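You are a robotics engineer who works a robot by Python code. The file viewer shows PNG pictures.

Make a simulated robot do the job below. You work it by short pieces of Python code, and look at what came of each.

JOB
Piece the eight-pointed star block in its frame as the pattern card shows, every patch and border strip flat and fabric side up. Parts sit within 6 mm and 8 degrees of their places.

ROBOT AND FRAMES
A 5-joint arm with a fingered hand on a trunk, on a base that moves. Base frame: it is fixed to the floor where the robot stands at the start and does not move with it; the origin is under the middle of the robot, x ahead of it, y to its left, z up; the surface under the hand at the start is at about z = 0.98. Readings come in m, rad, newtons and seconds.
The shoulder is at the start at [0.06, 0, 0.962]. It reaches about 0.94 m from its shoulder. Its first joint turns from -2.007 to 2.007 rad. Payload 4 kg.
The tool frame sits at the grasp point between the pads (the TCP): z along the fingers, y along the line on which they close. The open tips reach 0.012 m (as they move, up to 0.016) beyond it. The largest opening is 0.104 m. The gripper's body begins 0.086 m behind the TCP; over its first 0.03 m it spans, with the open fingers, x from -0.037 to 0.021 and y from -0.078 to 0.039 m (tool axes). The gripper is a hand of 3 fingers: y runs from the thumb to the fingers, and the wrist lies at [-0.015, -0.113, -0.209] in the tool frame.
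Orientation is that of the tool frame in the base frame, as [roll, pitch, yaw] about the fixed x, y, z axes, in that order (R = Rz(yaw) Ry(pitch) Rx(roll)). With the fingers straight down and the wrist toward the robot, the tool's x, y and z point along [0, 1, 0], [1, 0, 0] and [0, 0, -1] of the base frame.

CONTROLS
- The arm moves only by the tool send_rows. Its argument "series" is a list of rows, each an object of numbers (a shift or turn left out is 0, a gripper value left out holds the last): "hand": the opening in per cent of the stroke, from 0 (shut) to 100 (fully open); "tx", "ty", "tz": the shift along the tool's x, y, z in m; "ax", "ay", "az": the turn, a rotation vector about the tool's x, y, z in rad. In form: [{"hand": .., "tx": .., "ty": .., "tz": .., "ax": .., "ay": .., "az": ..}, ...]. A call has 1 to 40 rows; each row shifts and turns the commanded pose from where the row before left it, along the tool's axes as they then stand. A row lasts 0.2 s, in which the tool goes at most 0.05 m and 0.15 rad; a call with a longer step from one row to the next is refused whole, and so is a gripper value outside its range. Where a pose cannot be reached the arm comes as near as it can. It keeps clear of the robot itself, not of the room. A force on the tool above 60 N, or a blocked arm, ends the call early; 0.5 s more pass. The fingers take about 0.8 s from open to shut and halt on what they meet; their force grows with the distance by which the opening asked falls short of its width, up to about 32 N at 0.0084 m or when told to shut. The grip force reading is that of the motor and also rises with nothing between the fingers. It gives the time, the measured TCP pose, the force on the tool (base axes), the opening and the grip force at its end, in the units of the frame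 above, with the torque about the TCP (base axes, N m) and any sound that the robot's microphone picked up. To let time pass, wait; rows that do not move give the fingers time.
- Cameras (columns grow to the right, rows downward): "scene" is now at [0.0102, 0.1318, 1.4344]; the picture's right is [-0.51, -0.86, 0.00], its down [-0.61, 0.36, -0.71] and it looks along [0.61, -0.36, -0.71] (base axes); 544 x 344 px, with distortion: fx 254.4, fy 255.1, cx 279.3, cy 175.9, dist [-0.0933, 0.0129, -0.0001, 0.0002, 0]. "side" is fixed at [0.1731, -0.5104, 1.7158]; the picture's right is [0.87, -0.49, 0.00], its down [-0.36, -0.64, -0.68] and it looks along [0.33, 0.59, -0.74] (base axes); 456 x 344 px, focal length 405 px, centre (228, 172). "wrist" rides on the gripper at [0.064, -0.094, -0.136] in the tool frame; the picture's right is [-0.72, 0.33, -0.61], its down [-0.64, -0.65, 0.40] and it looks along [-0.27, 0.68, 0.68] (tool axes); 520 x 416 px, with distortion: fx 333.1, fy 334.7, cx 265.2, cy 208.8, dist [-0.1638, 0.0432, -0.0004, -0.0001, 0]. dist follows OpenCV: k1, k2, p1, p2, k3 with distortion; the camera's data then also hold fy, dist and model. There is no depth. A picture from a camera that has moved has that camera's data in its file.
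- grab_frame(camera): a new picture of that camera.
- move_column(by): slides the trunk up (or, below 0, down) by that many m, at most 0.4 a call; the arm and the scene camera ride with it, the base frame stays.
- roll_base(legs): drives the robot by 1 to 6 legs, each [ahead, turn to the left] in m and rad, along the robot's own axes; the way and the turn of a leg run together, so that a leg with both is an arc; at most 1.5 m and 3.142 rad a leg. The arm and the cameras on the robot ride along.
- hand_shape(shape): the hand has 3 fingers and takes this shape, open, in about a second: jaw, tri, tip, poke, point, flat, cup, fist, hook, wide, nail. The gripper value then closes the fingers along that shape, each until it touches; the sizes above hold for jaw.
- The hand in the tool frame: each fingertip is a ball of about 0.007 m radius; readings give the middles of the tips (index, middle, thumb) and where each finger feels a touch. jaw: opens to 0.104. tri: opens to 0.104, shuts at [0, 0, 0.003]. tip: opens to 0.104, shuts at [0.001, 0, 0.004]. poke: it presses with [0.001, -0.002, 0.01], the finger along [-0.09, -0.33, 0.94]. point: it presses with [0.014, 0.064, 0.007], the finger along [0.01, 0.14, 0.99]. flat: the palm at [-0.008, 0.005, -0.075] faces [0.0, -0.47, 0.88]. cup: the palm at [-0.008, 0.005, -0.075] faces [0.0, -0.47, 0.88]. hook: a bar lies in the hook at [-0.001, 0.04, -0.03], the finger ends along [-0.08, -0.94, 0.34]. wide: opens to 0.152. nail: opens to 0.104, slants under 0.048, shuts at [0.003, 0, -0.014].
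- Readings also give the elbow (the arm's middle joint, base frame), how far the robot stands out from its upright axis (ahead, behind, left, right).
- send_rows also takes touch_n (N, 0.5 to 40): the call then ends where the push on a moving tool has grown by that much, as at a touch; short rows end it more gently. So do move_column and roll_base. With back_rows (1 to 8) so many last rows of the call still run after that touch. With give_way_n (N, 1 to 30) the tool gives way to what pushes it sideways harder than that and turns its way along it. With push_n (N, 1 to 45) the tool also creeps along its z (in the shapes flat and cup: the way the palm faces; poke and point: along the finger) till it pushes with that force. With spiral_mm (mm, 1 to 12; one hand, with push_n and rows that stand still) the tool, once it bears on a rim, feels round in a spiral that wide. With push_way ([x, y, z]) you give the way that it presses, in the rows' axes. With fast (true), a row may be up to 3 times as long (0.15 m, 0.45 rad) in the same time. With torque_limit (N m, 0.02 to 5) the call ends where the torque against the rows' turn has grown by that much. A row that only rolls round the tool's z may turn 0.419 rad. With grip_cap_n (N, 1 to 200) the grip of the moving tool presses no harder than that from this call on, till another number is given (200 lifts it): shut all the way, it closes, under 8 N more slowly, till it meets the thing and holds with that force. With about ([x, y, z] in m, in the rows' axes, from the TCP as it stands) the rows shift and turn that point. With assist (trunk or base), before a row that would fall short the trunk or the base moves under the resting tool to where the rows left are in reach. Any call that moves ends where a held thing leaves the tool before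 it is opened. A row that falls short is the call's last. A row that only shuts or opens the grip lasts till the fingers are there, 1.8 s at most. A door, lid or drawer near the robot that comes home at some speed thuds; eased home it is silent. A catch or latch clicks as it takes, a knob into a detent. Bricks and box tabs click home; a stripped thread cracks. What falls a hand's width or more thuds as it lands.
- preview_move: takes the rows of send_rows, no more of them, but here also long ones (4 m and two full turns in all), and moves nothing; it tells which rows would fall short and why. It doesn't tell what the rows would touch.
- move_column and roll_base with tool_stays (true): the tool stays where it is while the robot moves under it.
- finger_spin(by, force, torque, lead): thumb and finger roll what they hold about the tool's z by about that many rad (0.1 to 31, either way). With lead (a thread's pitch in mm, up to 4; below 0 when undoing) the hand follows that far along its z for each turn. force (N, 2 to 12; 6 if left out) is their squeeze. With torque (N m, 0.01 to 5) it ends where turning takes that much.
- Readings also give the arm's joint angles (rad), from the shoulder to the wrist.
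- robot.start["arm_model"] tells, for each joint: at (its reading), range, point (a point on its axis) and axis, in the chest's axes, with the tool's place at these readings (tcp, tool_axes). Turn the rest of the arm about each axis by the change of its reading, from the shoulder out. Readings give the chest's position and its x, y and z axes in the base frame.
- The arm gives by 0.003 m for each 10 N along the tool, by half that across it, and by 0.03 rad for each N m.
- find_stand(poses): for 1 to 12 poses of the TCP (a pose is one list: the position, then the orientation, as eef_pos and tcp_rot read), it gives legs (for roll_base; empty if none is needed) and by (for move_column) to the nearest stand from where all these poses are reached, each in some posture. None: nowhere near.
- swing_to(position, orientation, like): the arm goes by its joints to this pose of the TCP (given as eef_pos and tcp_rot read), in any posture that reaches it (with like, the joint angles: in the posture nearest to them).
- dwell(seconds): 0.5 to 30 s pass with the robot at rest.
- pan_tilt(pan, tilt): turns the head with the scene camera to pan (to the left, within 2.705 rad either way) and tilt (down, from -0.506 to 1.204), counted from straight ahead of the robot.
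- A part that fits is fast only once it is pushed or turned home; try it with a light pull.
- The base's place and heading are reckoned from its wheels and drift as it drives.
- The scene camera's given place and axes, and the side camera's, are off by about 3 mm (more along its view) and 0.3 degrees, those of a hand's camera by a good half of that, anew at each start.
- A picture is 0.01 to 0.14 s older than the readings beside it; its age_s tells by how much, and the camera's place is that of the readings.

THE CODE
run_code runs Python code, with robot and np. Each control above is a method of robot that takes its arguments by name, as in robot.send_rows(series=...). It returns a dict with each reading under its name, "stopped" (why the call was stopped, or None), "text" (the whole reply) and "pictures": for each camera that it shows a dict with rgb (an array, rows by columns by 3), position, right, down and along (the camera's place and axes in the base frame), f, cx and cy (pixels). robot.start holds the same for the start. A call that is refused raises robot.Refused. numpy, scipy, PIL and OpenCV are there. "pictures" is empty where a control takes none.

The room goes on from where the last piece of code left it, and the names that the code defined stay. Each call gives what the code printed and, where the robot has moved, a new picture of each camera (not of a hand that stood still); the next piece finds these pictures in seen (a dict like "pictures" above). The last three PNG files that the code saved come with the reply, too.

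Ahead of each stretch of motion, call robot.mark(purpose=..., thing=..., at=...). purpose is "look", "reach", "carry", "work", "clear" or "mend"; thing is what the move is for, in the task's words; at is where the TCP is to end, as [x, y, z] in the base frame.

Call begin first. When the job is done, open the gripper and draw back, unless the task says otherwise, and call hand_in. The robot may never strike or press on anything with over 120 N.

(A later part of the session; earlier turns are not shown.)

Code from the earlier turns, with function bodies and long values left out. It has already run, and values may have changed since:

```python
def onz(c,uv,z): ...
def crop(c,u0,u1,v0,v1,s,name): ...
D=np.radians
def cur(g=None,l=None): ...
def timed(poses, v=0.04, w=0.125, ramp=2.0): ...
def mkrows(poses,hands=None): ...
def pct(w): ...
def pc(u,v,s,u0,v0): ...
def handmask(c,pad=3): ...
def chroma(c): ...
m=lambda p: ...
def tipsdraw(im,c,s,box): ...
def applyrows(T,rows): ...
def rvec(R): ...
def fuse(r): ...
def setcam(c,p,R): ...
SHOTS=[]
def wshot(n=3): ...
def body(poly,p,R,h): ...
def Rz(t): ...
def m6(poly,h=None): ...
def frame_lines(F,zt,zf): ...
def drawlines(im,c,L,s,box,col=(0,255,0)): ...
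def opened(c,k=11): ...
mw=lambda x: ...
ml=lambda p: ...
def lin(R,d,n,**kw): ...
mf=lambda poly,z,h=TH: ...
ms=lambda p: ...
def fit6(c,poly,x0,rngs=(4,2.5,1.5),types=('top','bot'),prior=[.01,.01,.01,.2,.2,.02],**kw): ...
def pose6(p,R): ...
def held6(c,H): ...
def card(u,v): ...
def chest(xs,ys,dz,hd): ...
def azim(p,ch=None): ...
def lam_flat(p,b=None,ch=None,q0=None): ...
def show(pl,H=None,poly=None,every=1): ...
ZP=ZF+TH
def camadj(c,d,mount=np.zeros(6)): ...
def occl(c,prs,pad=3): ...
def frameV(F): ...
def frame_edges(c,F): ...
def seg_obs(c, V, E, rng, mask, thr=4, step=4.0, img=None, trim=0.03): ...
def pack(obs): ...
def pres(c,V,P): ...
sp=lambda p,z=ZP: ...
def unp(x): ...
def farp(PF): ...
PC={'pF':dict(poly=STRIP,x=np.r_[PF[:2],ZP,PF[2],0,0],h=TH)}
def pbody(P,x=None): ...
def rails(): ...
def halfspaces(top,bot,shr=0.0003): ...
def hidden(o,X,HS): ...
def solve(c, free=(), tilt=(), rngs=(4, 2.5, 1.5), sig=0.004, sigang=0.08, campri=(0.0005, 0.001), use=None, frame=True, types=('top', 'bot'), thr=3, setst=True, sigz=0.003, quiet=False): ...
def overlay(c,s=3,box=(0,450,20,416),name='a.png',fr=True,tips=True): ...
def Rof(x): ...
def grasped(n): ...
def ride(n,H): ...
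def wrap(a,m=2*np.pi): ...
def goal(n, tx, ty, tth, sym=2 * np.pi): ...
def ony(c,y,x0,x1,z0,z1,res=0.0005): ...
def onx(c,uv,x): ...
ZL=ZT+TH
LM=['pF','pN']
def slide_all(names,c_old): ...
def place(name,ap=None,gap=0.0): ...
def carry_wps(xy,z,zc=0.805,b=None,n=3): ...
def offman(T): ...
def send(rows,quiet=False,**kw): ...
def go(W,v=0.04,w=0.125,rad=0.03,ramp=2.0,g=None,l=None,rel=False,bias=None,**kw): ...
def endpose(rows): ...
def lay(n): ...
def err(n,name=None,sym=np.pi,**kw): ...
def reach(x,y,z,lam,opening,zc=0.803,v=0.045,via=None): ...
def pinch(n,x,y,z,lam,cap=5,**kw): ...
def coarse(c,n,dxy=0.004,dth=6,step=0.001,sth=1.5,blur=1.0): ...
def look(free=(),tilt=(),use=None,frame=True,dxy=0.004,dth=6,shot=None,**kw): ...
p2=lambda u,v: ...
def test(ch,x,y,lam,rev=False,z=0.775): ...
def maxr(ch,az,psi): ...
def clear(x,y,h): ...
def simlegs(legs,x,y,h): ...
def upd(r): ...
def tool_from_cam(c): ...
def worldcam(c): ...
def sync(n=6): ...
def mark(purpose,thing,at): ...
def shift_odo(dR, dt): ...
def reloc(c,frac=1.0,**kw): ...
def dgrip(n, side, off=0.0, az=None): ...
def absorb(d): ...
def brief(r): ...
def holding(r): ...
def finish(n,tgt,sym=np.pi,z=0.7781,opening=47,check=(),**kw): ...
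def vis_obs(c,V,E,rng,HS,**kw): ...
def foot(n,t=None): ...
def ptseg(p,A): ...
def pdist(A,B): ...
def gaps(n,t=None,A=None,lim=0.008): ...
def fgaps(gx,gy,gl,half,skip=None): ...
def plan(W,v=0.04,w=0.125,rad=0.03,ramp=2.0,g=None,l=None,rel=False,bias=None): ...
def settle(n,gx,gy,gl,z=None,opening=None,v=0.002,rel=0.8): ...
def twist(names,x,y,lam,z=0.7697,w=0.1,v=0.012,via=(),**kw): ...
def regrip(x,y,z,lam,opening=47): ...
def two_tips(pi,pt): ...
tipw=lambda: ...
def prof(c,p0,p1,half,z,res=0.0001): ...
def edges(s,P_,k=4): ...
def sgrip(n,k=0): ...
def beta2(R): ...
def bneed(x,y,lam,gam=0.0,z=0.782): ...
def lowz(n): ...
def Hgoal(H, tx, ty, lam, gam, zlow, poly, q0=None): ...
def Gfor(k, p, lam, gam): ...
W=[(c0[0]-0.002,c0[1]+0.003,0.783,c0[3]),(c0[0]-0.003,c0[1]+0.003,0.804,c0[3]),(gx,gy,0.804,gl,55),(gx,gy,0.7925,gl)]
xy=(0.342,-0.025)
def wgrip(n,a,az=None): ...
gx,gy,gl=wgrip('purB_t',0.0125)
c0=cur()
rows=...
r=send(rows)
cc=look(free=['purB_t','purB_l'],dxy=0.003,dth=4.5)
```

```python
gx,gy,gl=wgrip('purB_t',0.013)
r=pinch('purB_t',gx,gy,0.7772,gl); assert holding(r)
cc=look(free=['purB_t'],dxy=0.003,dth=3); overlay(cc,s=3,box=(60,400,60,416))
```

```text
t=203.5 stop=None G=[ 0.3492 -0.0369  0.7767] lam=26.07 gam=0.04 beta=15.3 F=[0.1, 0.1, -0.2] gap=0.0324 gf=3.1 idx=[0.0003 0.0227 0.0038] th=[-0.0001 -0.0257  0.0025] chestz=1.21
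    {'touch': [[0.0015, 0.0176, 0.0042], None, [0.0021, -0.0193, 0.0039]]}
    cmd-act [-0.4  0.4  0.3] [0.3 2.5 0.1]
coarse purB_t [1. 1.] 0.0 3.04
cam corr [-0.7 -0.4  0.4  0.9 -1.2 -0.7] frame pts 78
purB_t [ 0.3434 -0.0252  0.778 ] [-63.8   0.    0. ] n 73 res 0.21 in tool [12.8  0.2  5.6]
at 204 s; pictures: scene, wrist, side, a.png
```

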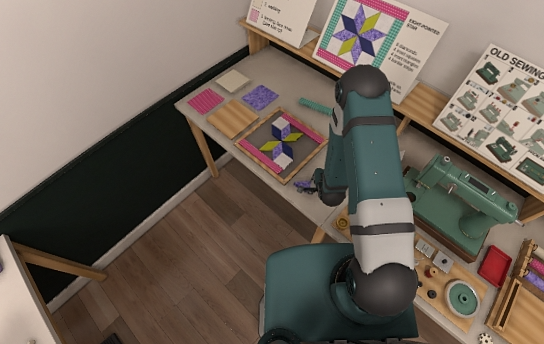

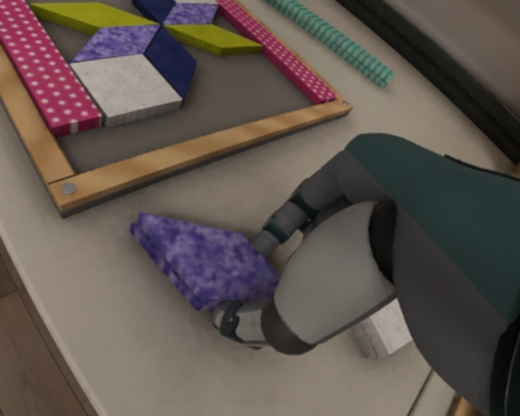

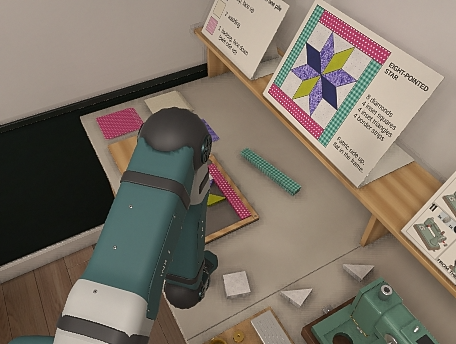

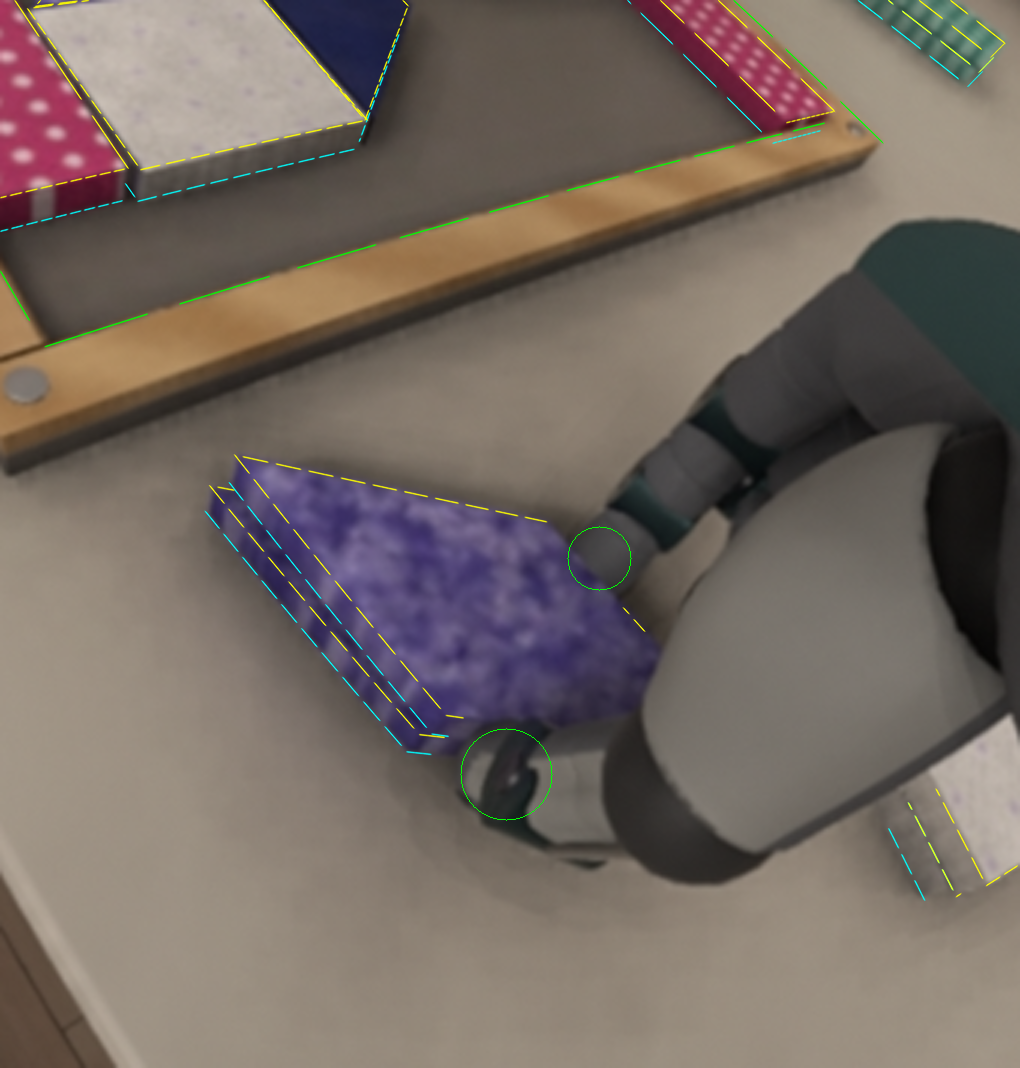

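```python
c0=cur(); gl=lam_flat(c0[:2],21.7)
mark('carry','purple diamond',[0.464,0.133,0.778])
r=go([(c0[0],c0[1],c0[2],gl),(c0[0],c0[1],c0[2]+0.010,gl)],v=0.008,w=0.06,rad=0.0005,ramp=1,rel=1.0)
slide_all(['purB_t'],c0); PC['purB_t']['x'][2]+=cur()[2]-c0[2]
cc=look(tilt=['purB_t'],sigz=0.0005,dxy=0.002,dth=3); overlay(cc,s=3,box=(60,400,60,416)); print(pbody(PC['purB_t'])[1].round(4))
```

```text
t=205.1 stop=None G=[ 0.3487 -0.0374  0.7858] lam=18.65 gam=-0.09 beta=21.6 F=[-0.2, -0.2, -0.2] gap=0.0311 gf=5.1 idx=[-0.0002  0.0215  0.0037] th=[ 0.     -0.024   0.0026] chestz=1.21
    {'touch': [[0.0021, 0.017, 0.004], None, [0.002, -0.0183, 0.0039]]}
    cmd-act [0.2 0.8 1.2] [2.2 2.9 1.7]
coarse purB_t [0. 2.] -1.5 3.24
cam corr [-0.7 -0.5  0.   0.4 -0.9 -0.5] frame pts 75
purB_t [ 0.3446 -0.023   0.7869] [-72.52   0.11   2.11] n 71 res 0.22 in tool [14.5  1.1  7.5]
[[ 0.3605 -0.0744  0.7773]
 [ 0.3656 -0.0163  0.7772]
 [ 0.3281  0.0285  0.7787]
 [ 0.323  -0.0297  0.7787]]
at 205 s; pictures: scene, wrist, side, a.png
```

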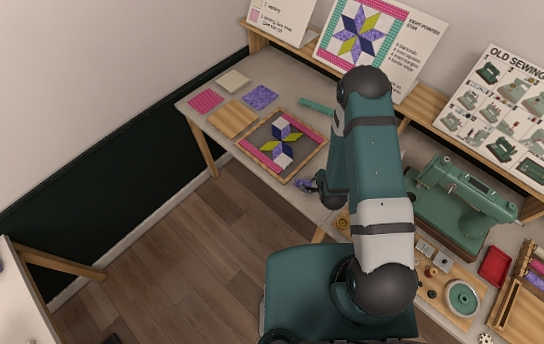

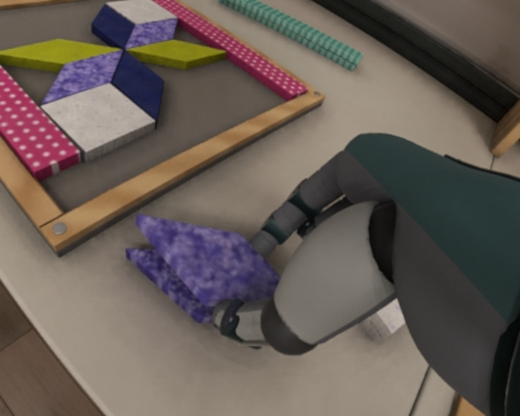

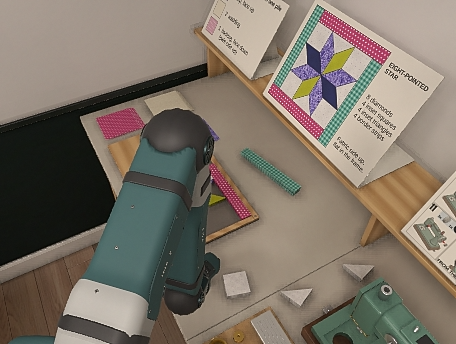

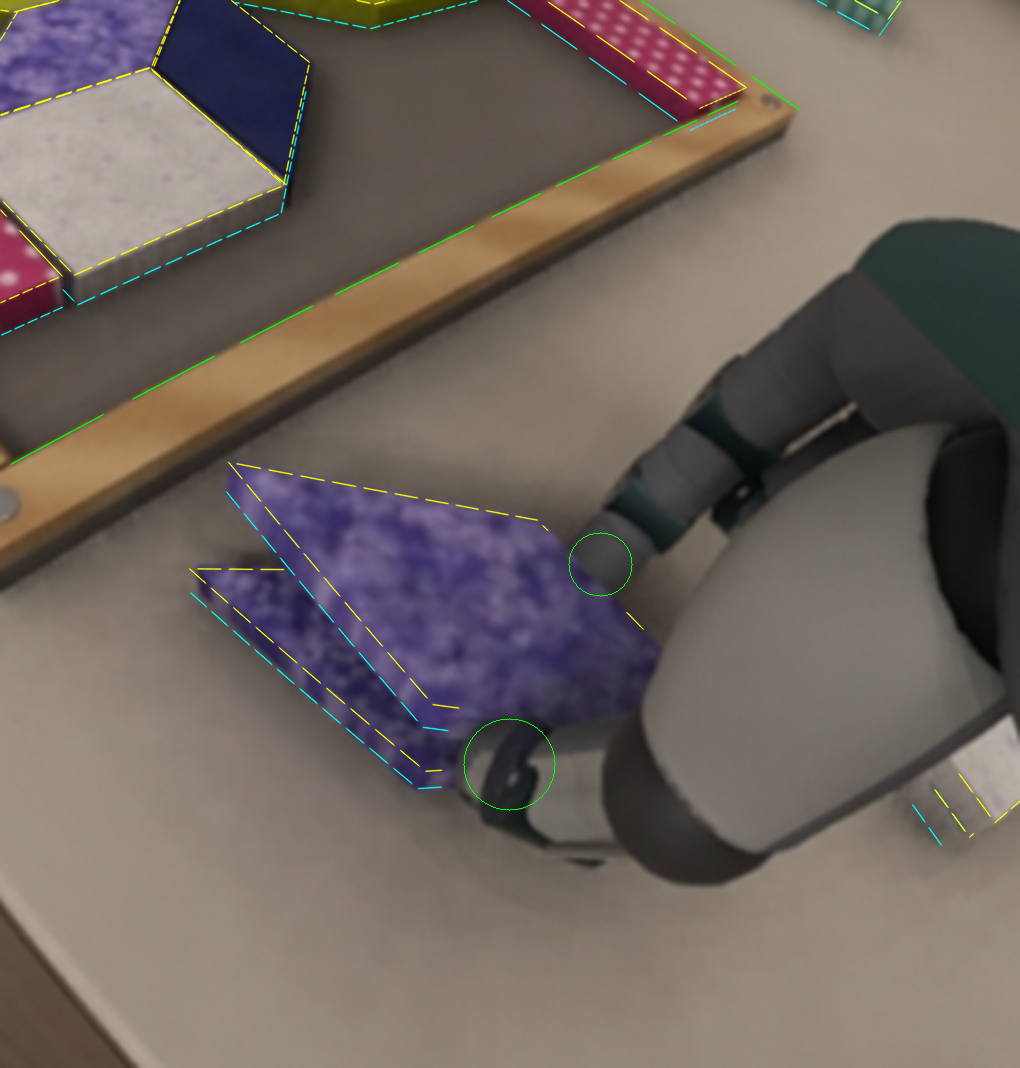

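```python
H=grasped('purB_t'); t1=place('D1',gap=0.009); gx,gy,gl=goal('purB_t',*t1,sym=np.pi); c0=cur(); print(gx,gy,np.degrees(gl),np.degrees(lam_flat([gx,gy])))
W=carry_wps((gx,gy),0.7875,zc=0.799,n=2); W[-1]=(*W[-1][:3],gl); W[-2]=(*W[-2][:3],gl)
r=go(W,v=0.04,rad=0.010); PC['D1']=PC.pop('purB_t'); ride('D1',H)
cc=look(tilt=['D1'],sigz=0.0005,dxy=0.003,dth=3); overlay(cc,box=(0,450,0,416)); print(gaps('D1')); print(pbody(PC['D1'])[1].round(4))
```

```text
0.4668013126448248 0.12273242292342532 23.50533419811602 21.720508930382145
t=207.2 stop=None G=[0.4665 0.1219 0.7869] lam=23.51 gam=-0.05 beta=19.7 F=[0.4, 0.2, 0.2] gap=0.0305 gf=5.3 idx=[0.    0.022 0.004] th=[ 0.     -0.024   0.0026] chestz=1.21
    {'touch': [[0.0027, 0.0172, 0.0045], None, [0.0015, -0.0177, 0.004]]}
    cmd-act [0.5 2.  1. ] [ 3.3  0.5 -0. ]
coarse D1 [0. 2.] 0.0 5.41
cam corr [-0.3 -0.6 -0.1  0.8 -0.6 -0.8] frame pts 97
D1 [0.4616 0.1368 0.7878] [-68.01  -2.06   2.3 ] n 72 res 0.09 in tool [15.5  1.5  7.5]
{'D8': 3.4, 'D2': 4.0}
[[0.4814 0.0865 0.7798]
 [0.4819 0.1448 0.7777]
 [0.441  0.1865 0.7779]
 [0.4405 0.1281 0.78  ]]
at 207 s; pictures: scene, wrist, side, a.png
```

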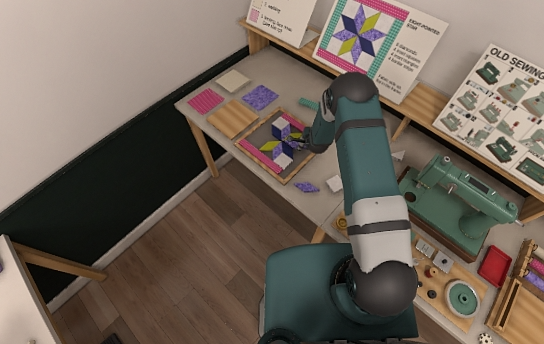

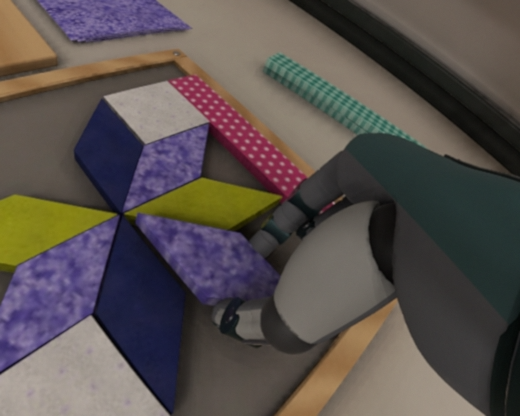

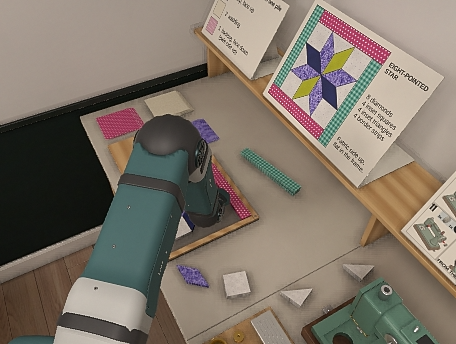

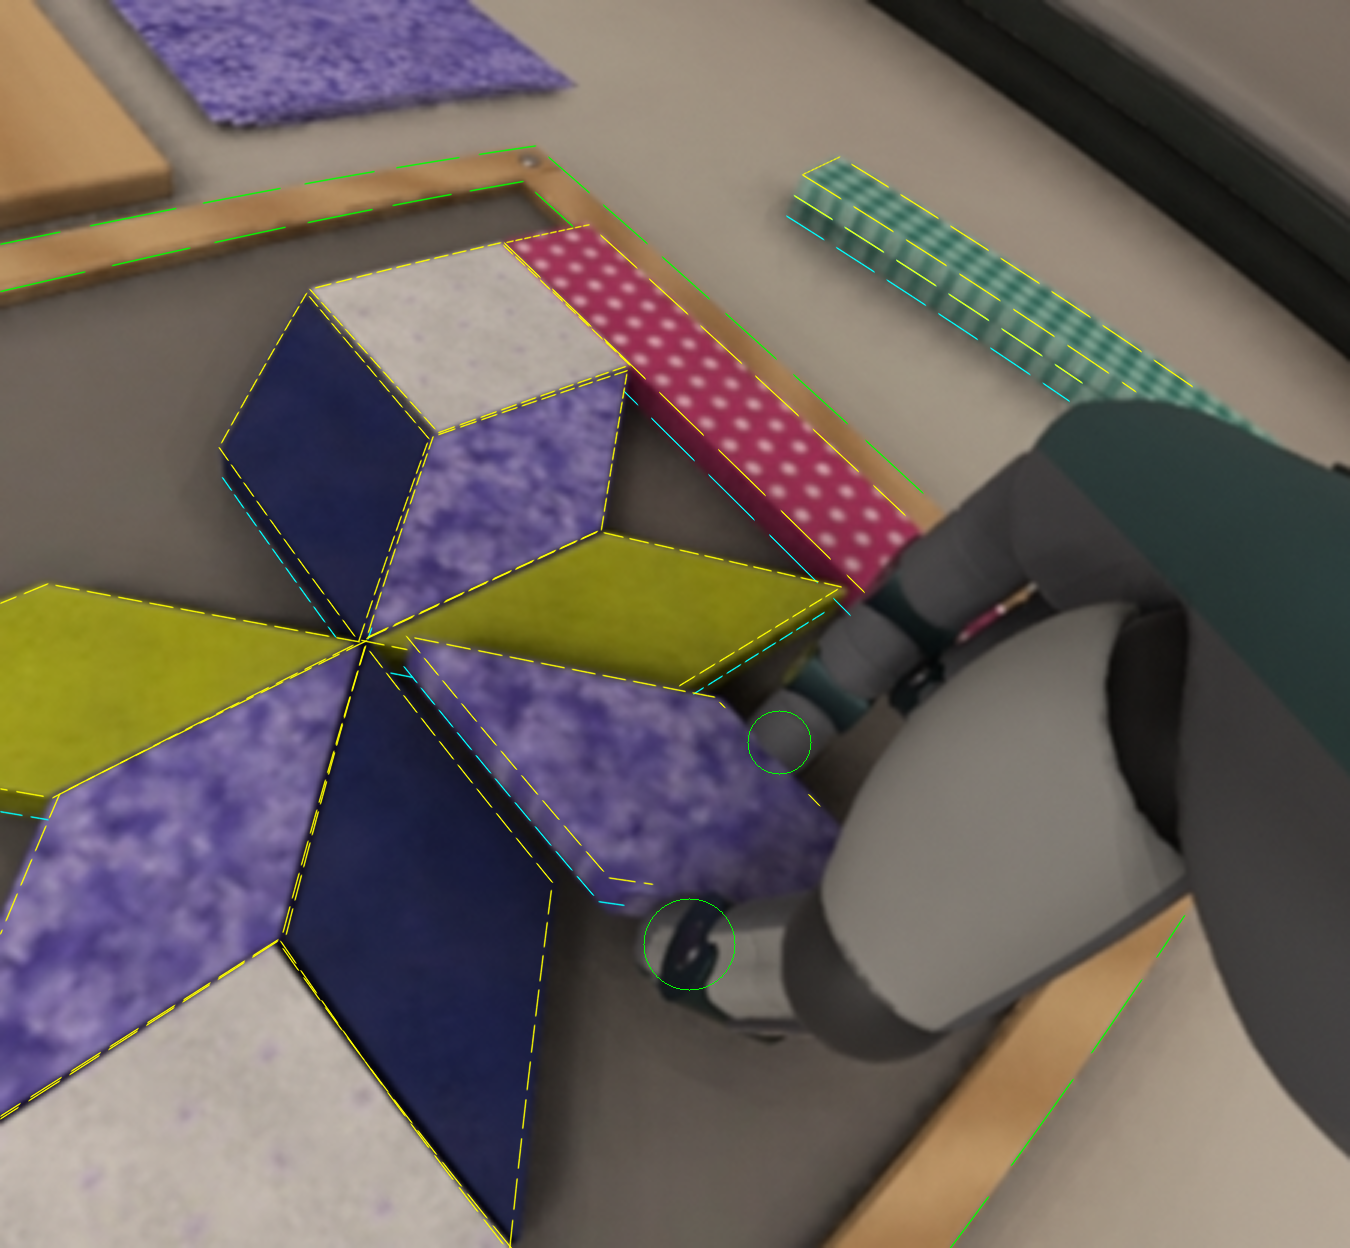

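```python
c0=cur(); g2=goal('D1',*place('D1',gap=0.0012),sym=np.pi)
r=go([(c0[0]+0.0002,c0[1],0.7776,g2[2]),(g2[0],g2[1],0.7776,g2[2])],v=0.005,w=0.04,rad=0.002,ramp=1,rel=1.0)
slide_all(['D1'],c0); lay('D1')
cc=look(free=['D1'],dxy=0.002,dth=3); overlay(cc,s=4,box=(90,330,150,416)); err('D1'); print(gaps('D1'))
```

```text
t=208.5 stop=None G=[0.4647 0.1308 0.7779] lam=23.84 gam=-0.12 beta=20.1 F=[-0.7, 0.5, -0.2] gap=0.0305 gf=4.7 idx=[0.    0.022 0.004] th=[ 0.     -0.024   0.0026] chestz=1.21
    {'touch': [[0.0015, 0.0175, 0.0048], None, [0.003, -0.0174, 0.0033]]}
    cmd-act [0.  0.8 0.7] [ 4.3 -0.4  0.7]
coarse D1 [ 2. -1.] -1.5 4.69
cam corr [-0.8 -1.2 -0.1 -0.1 -0.3 -0.8] frame pts 111
D1 [0.4615 0.1439 0.777 ] [-67.5   0.    0. ] n 71 res 0.33 in tool [12.9  3.1  8.6]
D1 error mm [ 2.8 -1.6] deg 0.14
{'D4': 4.2, 'D8': 3.0, 'D3': 2.3, 'D7': 2.9, 'D2': -1.0, 'D6': 4.1}
at 209 s; pictures: scene, wrist, side, a.png
```

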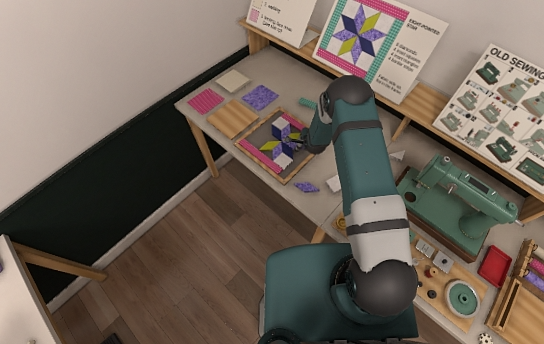

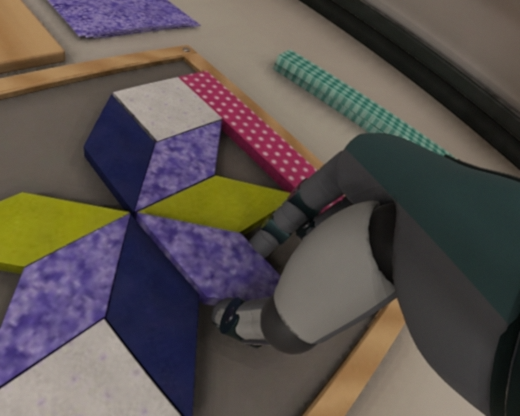

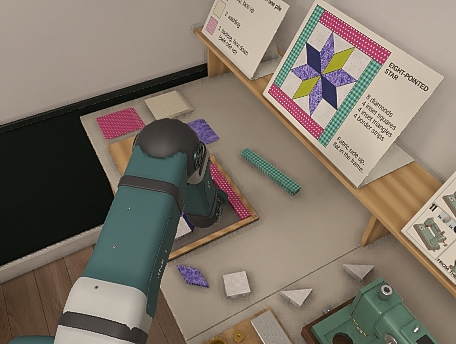

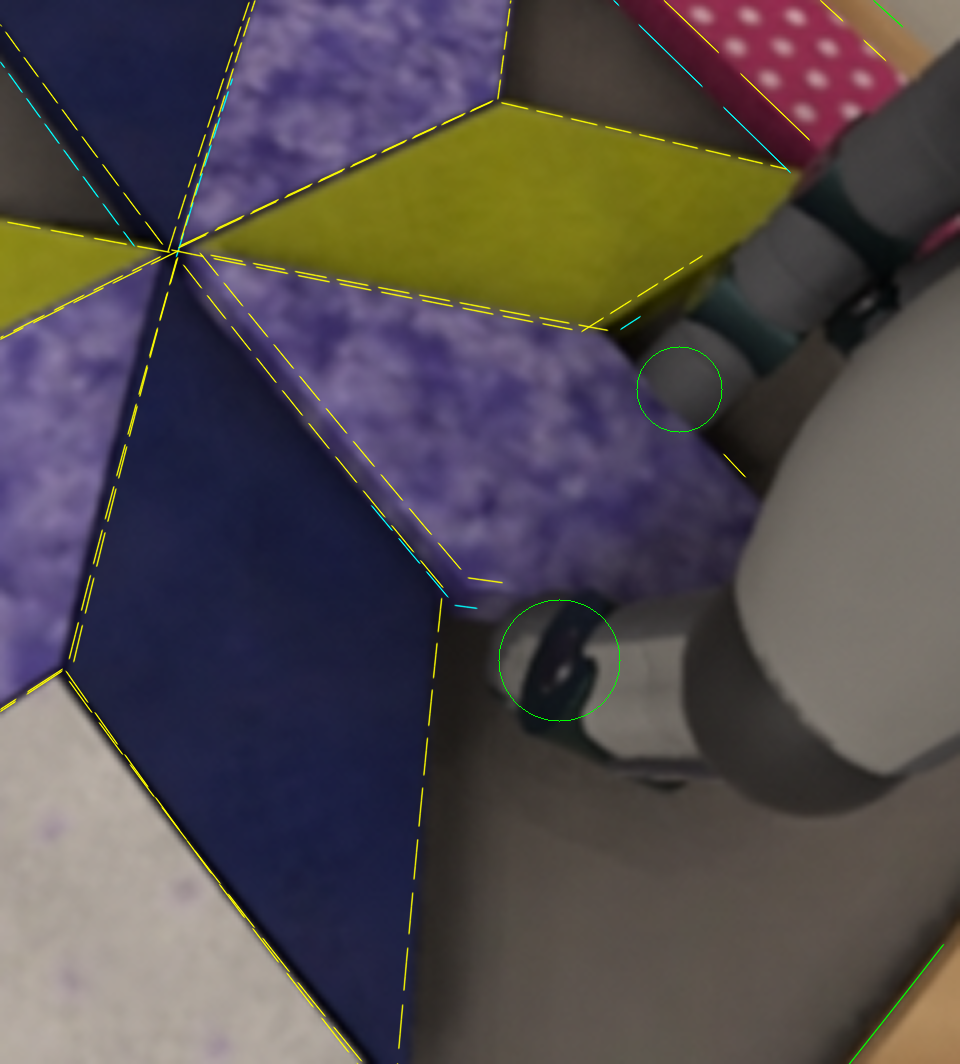

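```python
c=wshot(6)
PC['D1']['x'][:]=[0.4598,0.1452,0.7786,D(-67.6),D(-1),D(2)]
cc=solve(c,tilt=['D1'],free=['D8'],use=LM,sigz=0.0005,rngs=(2.5,1.5),thr=2); overlay(cc,s=4,box=(90,330,150,416)); err('D1'); err('D8'); print(gaps('D1')); print(pbody(PC['D1'])[1].round(4))
crop(c,90,330,150,416,4,'b.png')
```

```text
cam corr [ 0.1 -0.1 -0.1  0.6 -0.1  0. ] frame pts 112
D8 [0.4173 0.1462 0.777 ] [429.46   0.     0.  ] n 54 res 0.17 in tool [ 31.7 -36.5  15.4]
D1 [0.4602 0.1438 0.7783] [-68.3   -0.73   0.99] n 51 res 0.15 in tool [13.9  1.8  7.4]
D1 error mm [ 1.4 -1.8] deg -0.66
D8 error mm [0.  0.5] deg 2.1
{'D4': 3.7, 'D8': 1.3, 'D3': 2.1, 'D7': 2.3, 'D2': -0.1, 'D6': 3.5}
[[0.48   0.0935 0.7696]
 [0.4808 0.1519 0.7689]
 [0.4401 0.1938 0.769 ]
 [0.4393 0.1354 0.7698]]
at 209 s; pictures: a.png, b.png
```

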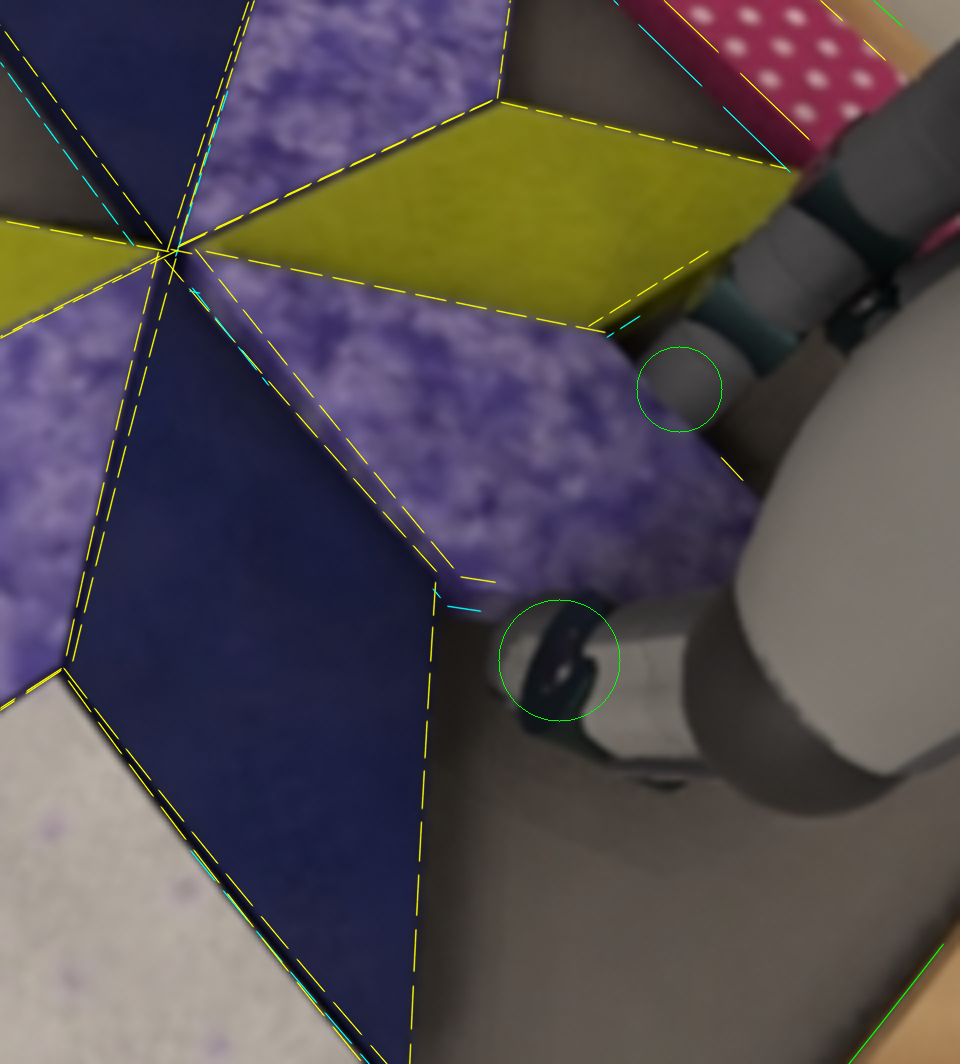

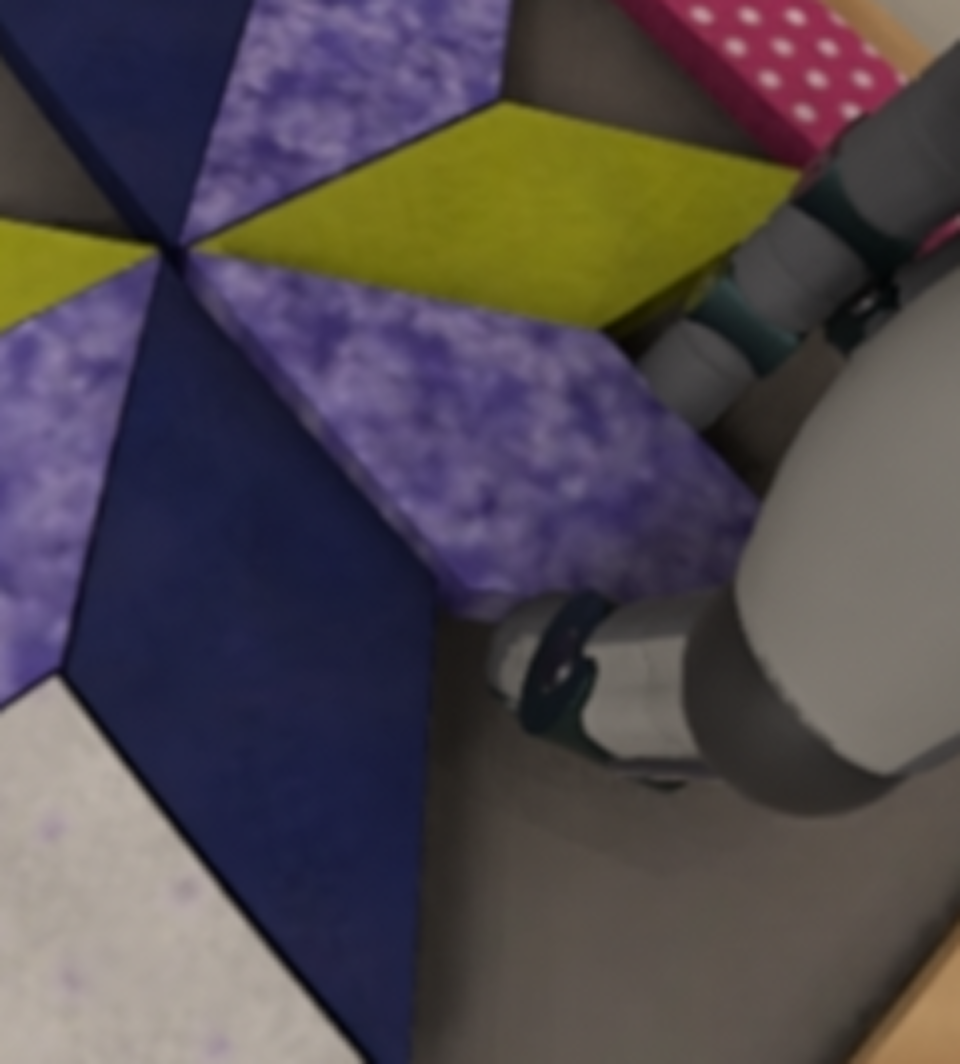

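```python
PC['D8']['x'][[0,1,3]]=[0.4173,0.1453,D(68.2)]
c0=cur(); r=settle('D1',c0[0]-0.0011,c0[1]+0.0012,c0[3]+D(0.3),z=0.7774,opening=39,rel=1.0); slide_all(['D1'],c0); lay('D1')
cc=look(free=['D1'],dxy=0.001,dth=1.5); overlay(cc,s=4,box=(90,330,150,416)); err('D1'); print(gaps('D1')); LM.append('D1')
```

```text
t=214.2 stop=None G=[0.4642 0.1324 0.7775] lam=23.93 gam=0.27 beta=20.4 F=[-0.2, 0.7, 0.5] gap=0.0362 gf=0.1 idx=[0.0002 0.0268 0.0038] th=[ 0.0001 -0.0282  0.0032] chestz=1.21
    {'mean force': [0.03, 0.01, 0.24]}
    cmd-act [-0.6  0.4  0.9] [-2.9  2.3  4.3]
coarse D1 [-1. -1.] 0.0 4.92
cam corr [-0.6 -1.1  0.5  1.1 -0.4 -0.2] frame pts 112
D1 [0.4592 0.1435 0.777 ] [-69.86   0.     0.  ] n 45 res 0.36 in tool [11.8  0.5  8.5]
D1 error mm [ 0.5 -2. ] deg -2.22
{'D4': 3.8, 'D8': 0.2, 'D3': 1.8, 'D7': 2.4, 'D2': -0.6, 'D6': 3.7}
at 214 s; pictures: scene, wrist, side, a.png
```

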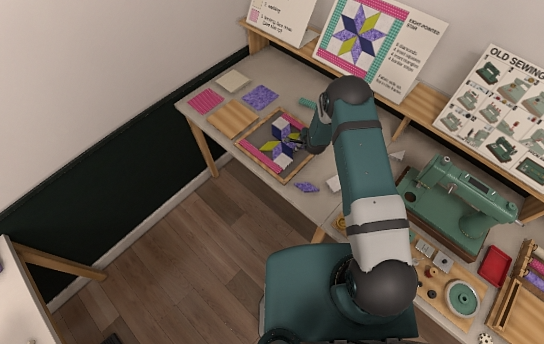

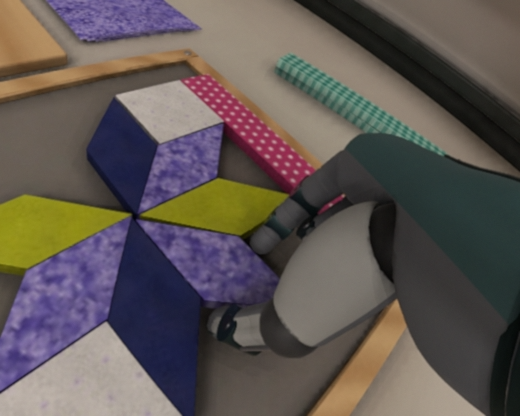

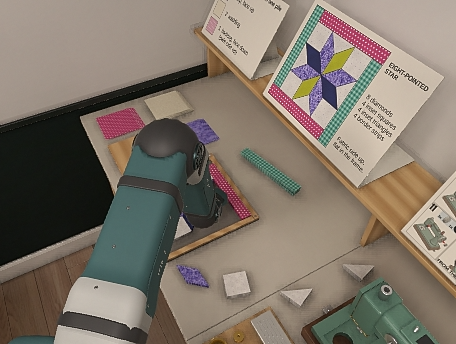

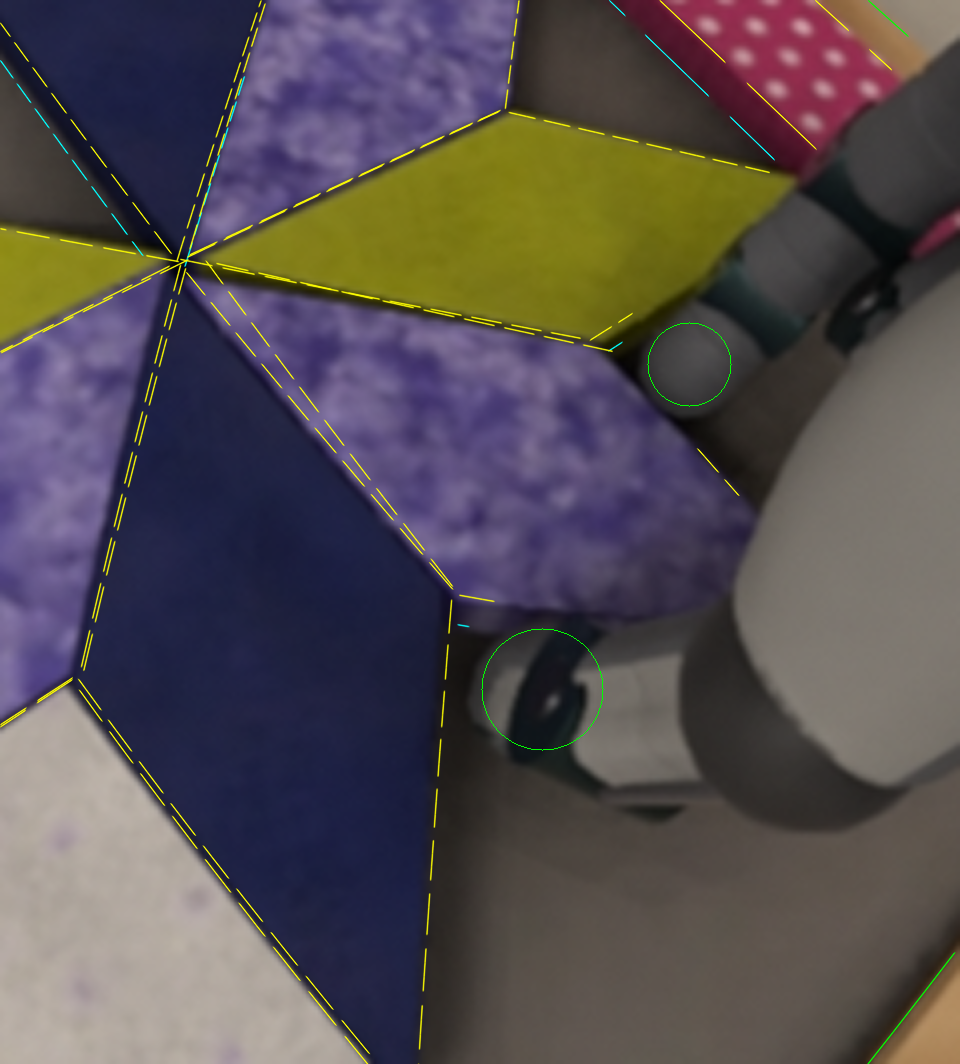

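```python
def px(u,v,s,box): return (np.array([u,v],float)+.5)/s-.5+[box[0],box[2]]
bx=(90,330,150,416)
A=onz(cc,[px(610,352,4,bx),px(456,597,4,bx),px(205,274,4,bx)],ZP); print(A.round(4))
m=(A[0]+A[1])/2; d=A[0]-A[1]; print(m,np.degrees(np.arctan2(d[1],d[0]))-90,np.linalg.norm(d))
PC['D1']['x'][[0,1,3]]=[m[0],m[1],D(-67.6)]; print(gaps('D1'))
PC['purB_l']['x'][[0,1,3]]=[0.3415,-0.0238,D(-62.8)]
gx,gy,gl=wgrip('purB_l',-0.012)
mark('reach','last purple diamond',[gx,gy,0.771])
r=reach(gx,gy,0.7745,gl,50,zc=0.80)
cc=look(free=['purB_l']); overlay(cc,s=3,box=(60,400,60,416))
```

```text
[[0.4798 0.1512 0.777 ]
 [0.4377 0.1358 0.777 ]
 [0.4393 0.1923 0.777 ]]
[0.45875659 0.1435351  0.777     ] -69.89051698044906 0.04479349862323932
{'D4': 2.9, 'D8': 0.0, 'D3': 2.7, 'D7': 1.2, 'D2': 1.2, 'D6': 2.7}
t=216.2 stop=None G=[ 0.3363 -0.0126  0.7748] lam=26.91 gam=0.01 beta=17.5 F=[0.5, 0.1, -0.6] gap=0.0516 gf=0.0 idx=[0.0005 0.0325 0.0039] th=[-0.0006 -0.0342  0.0022] chestz=1.21
    cmd-act [-0.   0.7  0.1] [-2.4 -1.1  5.1]
coarse purB_l [-1.  0.] -1.5 3.46
cam corr [ 0.  -0.9  0.3  0.2 -1.  -1.3] frame pts 91
purB_l [ 0.3411 -0.0244  0.769 ] [-64.04   0.     0.  ] n 58 res 0.15 in tool [-13.3  -1.1   5.3]
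at 216 s; pictures: scene, wrist, side, a.png
```

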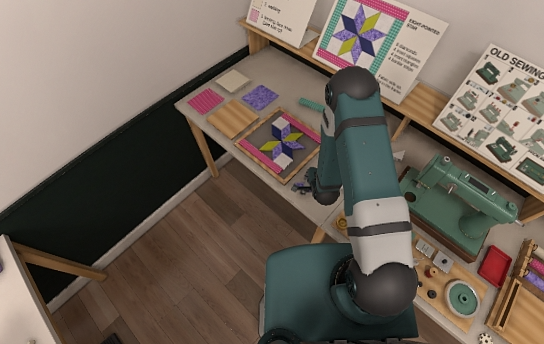

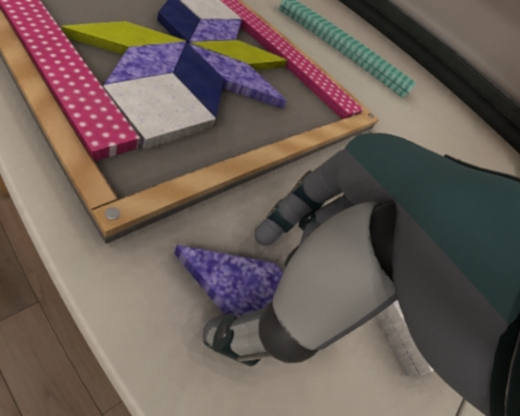

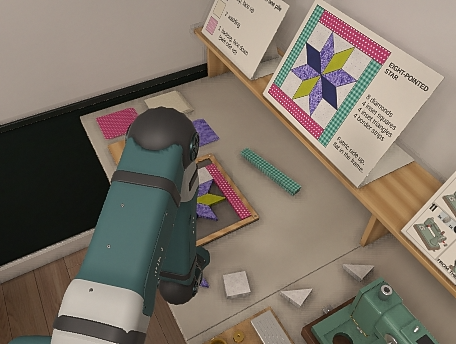

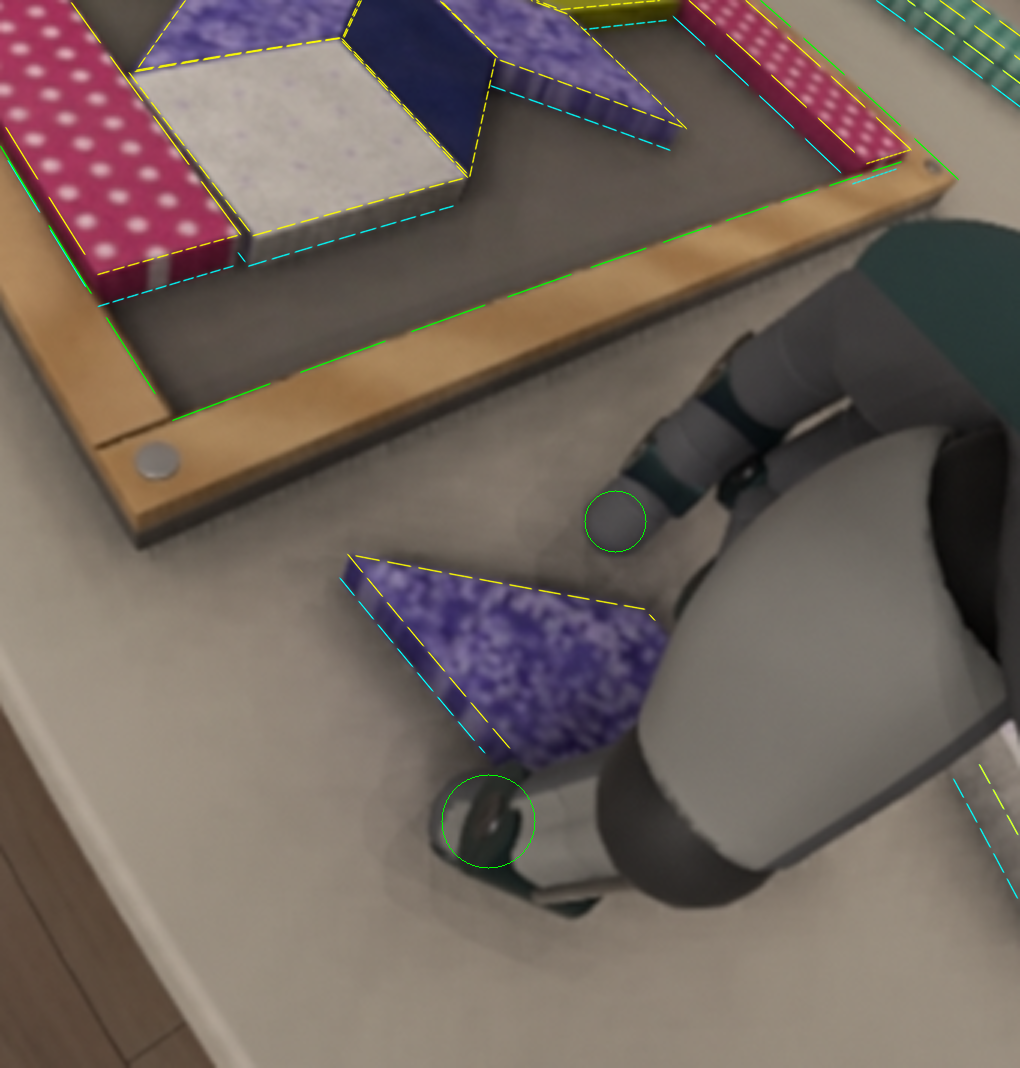

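```python
gx,gy,gl=wgrip('purB_l',-0.0095)
r=pinch('purB_l',gx,gy,0.7692,gl); assert holding(r)
c0=cur(); gl=lam_flat(c0[:2],33.2); print(np.degrees(gl))
mark('work','last purple diamond',[c0[0],c0[1],0.7693])
r=twist(['purB_l'],c0[0],c0[1],gl,z=0.7692)
cc=look(free=['purB_l'],dxy=0.004,dth=3); H=grasped('purB_l'); overlay(cc,s=3,box=(60,400,60,416))
```

```text
t=217.7 stop=None G=[ 0.3366 -0.0148  0.7695] lam=26.28 gam=-0.09 beta=17.9 F=[-0.5, 0.7, 2.0] gap=0.0369 gf=0.0 idx=[0.0001 0.0249 0.0041] th=[ 0.0018 -0.0278  0.0023] chestz=1.21
    {'touch': [[-0.0055, 0.026, 0.0105], None, [-0.0047, -0.0313, 0.0122]]}
    cmd-act [ 0.4  0.3 -0.2] [ 3.3  0.4 -2.5]
11.593175646036245
t=219.5 stop=None G=[ 0.3366 -0.015   0.7702] lam=11.40 gam=-0.03 beta=33.3 F=[0.0, -0.7, -0.4] gap=0.0295 gf=5.3 idx=[-0.0001  0.0205  0.0038] th=[-0.0003 -0.0264  0.0032] chestz=1.21
    {'touch': [[-0.002, 0.0164, 0.0027], None, [-0.0013, -0.0204, 0.0014]]}
    cmd-act [ 0.3  0.9 -0.9] [ 0.6 -0.5  2.2]
coarse purB_l [ 1. -4.] 0.0 3.42
cam corr [-0.2 -0.5 -0.1  1.  -0.4 -1. ] frame pts 123
purB_l [ 0.3405 -0.0303  0.769 ] [-77.52   0.     0.  ] n 36 res 0.21 in tool [-13.5   0.7  -4.5]
at 220 s; pictures: scene, wrist, side, a.png
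```

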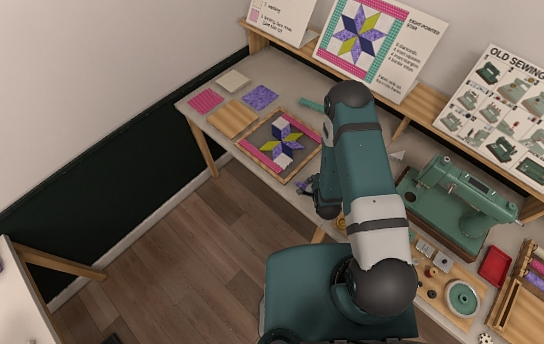

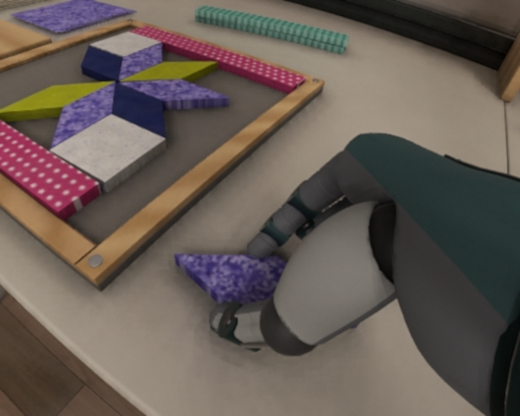

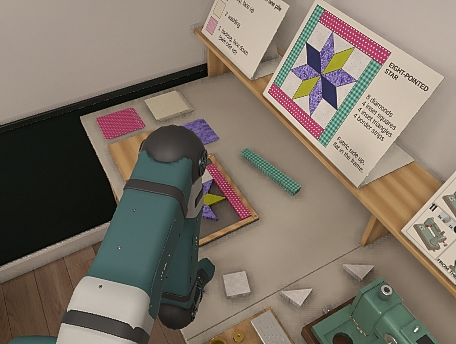

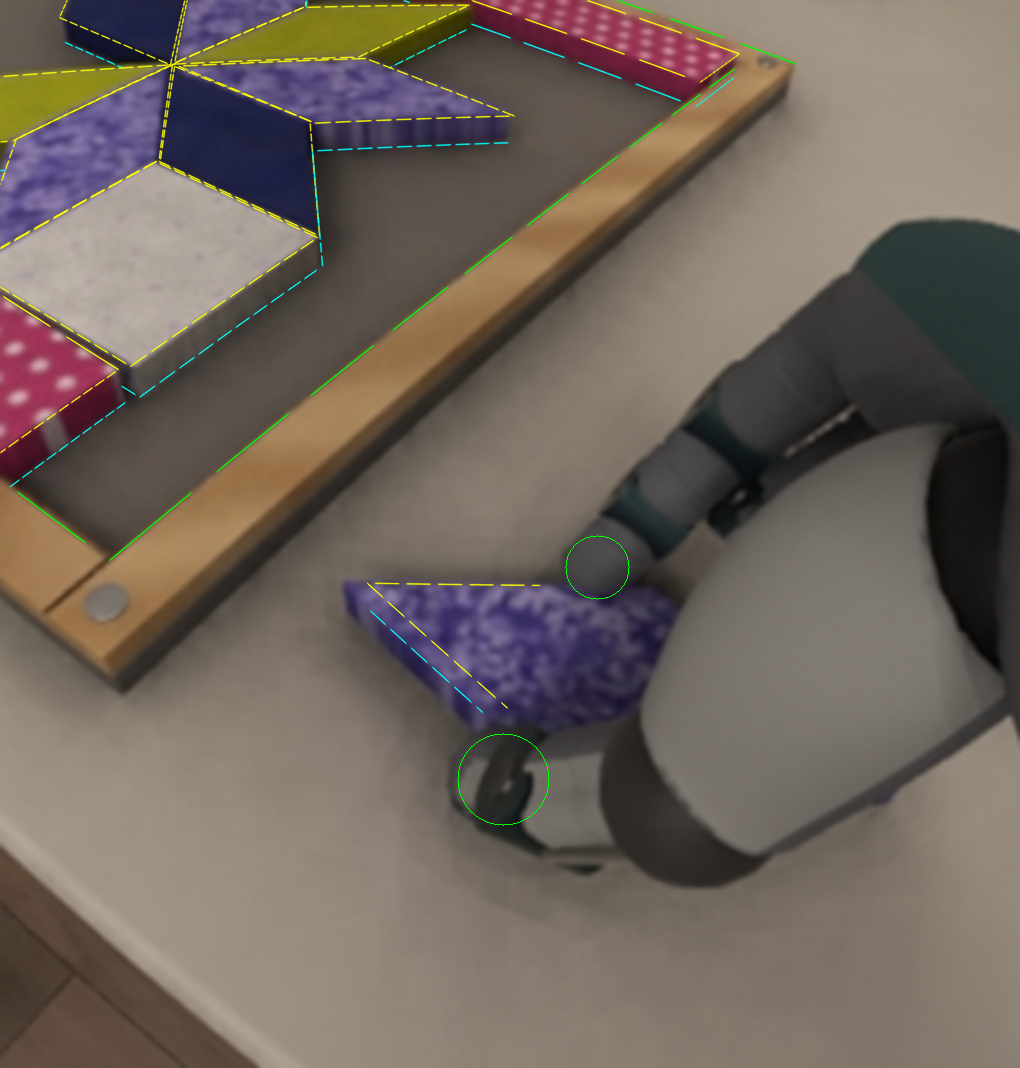

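```python
bx=(60,400,60,416); tp=onz(cc,[px(343,580,3,bx),px(540,584,3,bx)],ZL); d=tp[1]-tp[0]; th=np.arctan2(d[1],d[0])-D(22.5); print(tp,np.degrees(th))
PC['purB_l']['x'][[0,1,3]]=[*(tp[0][:2]+0.05395*np.array([np.cos(th),np.sin(th)])),th]
cc=look(free=['purB_l'],dxy=0,shot=SHOTS[-1]); H=grasped('purB_l'); overlay(cc,s=3,box=bx); print(cur())
```

```text
[[ 0.32675244  0.02626896  0.769     ]
 [ 0.34752664 -0.00394981  0.769     ]] -77.99301948494072
cam corr [-0.2 -0.5 -0.1  1.  -0.4 -1. ] frame pts 123
purB_l [ 0.3377 -0.0264  0.769 ] [-77.55   0.     0.  ] n 40 res 0.21 in tool [-9.8 -1.3 -2.1]
[ 3.36440796e-01 -1.54573173e-02  7.70143039e-01  1.97956663e-01
  1.00684193e-04]
at 220 s; pictures: a.png
```

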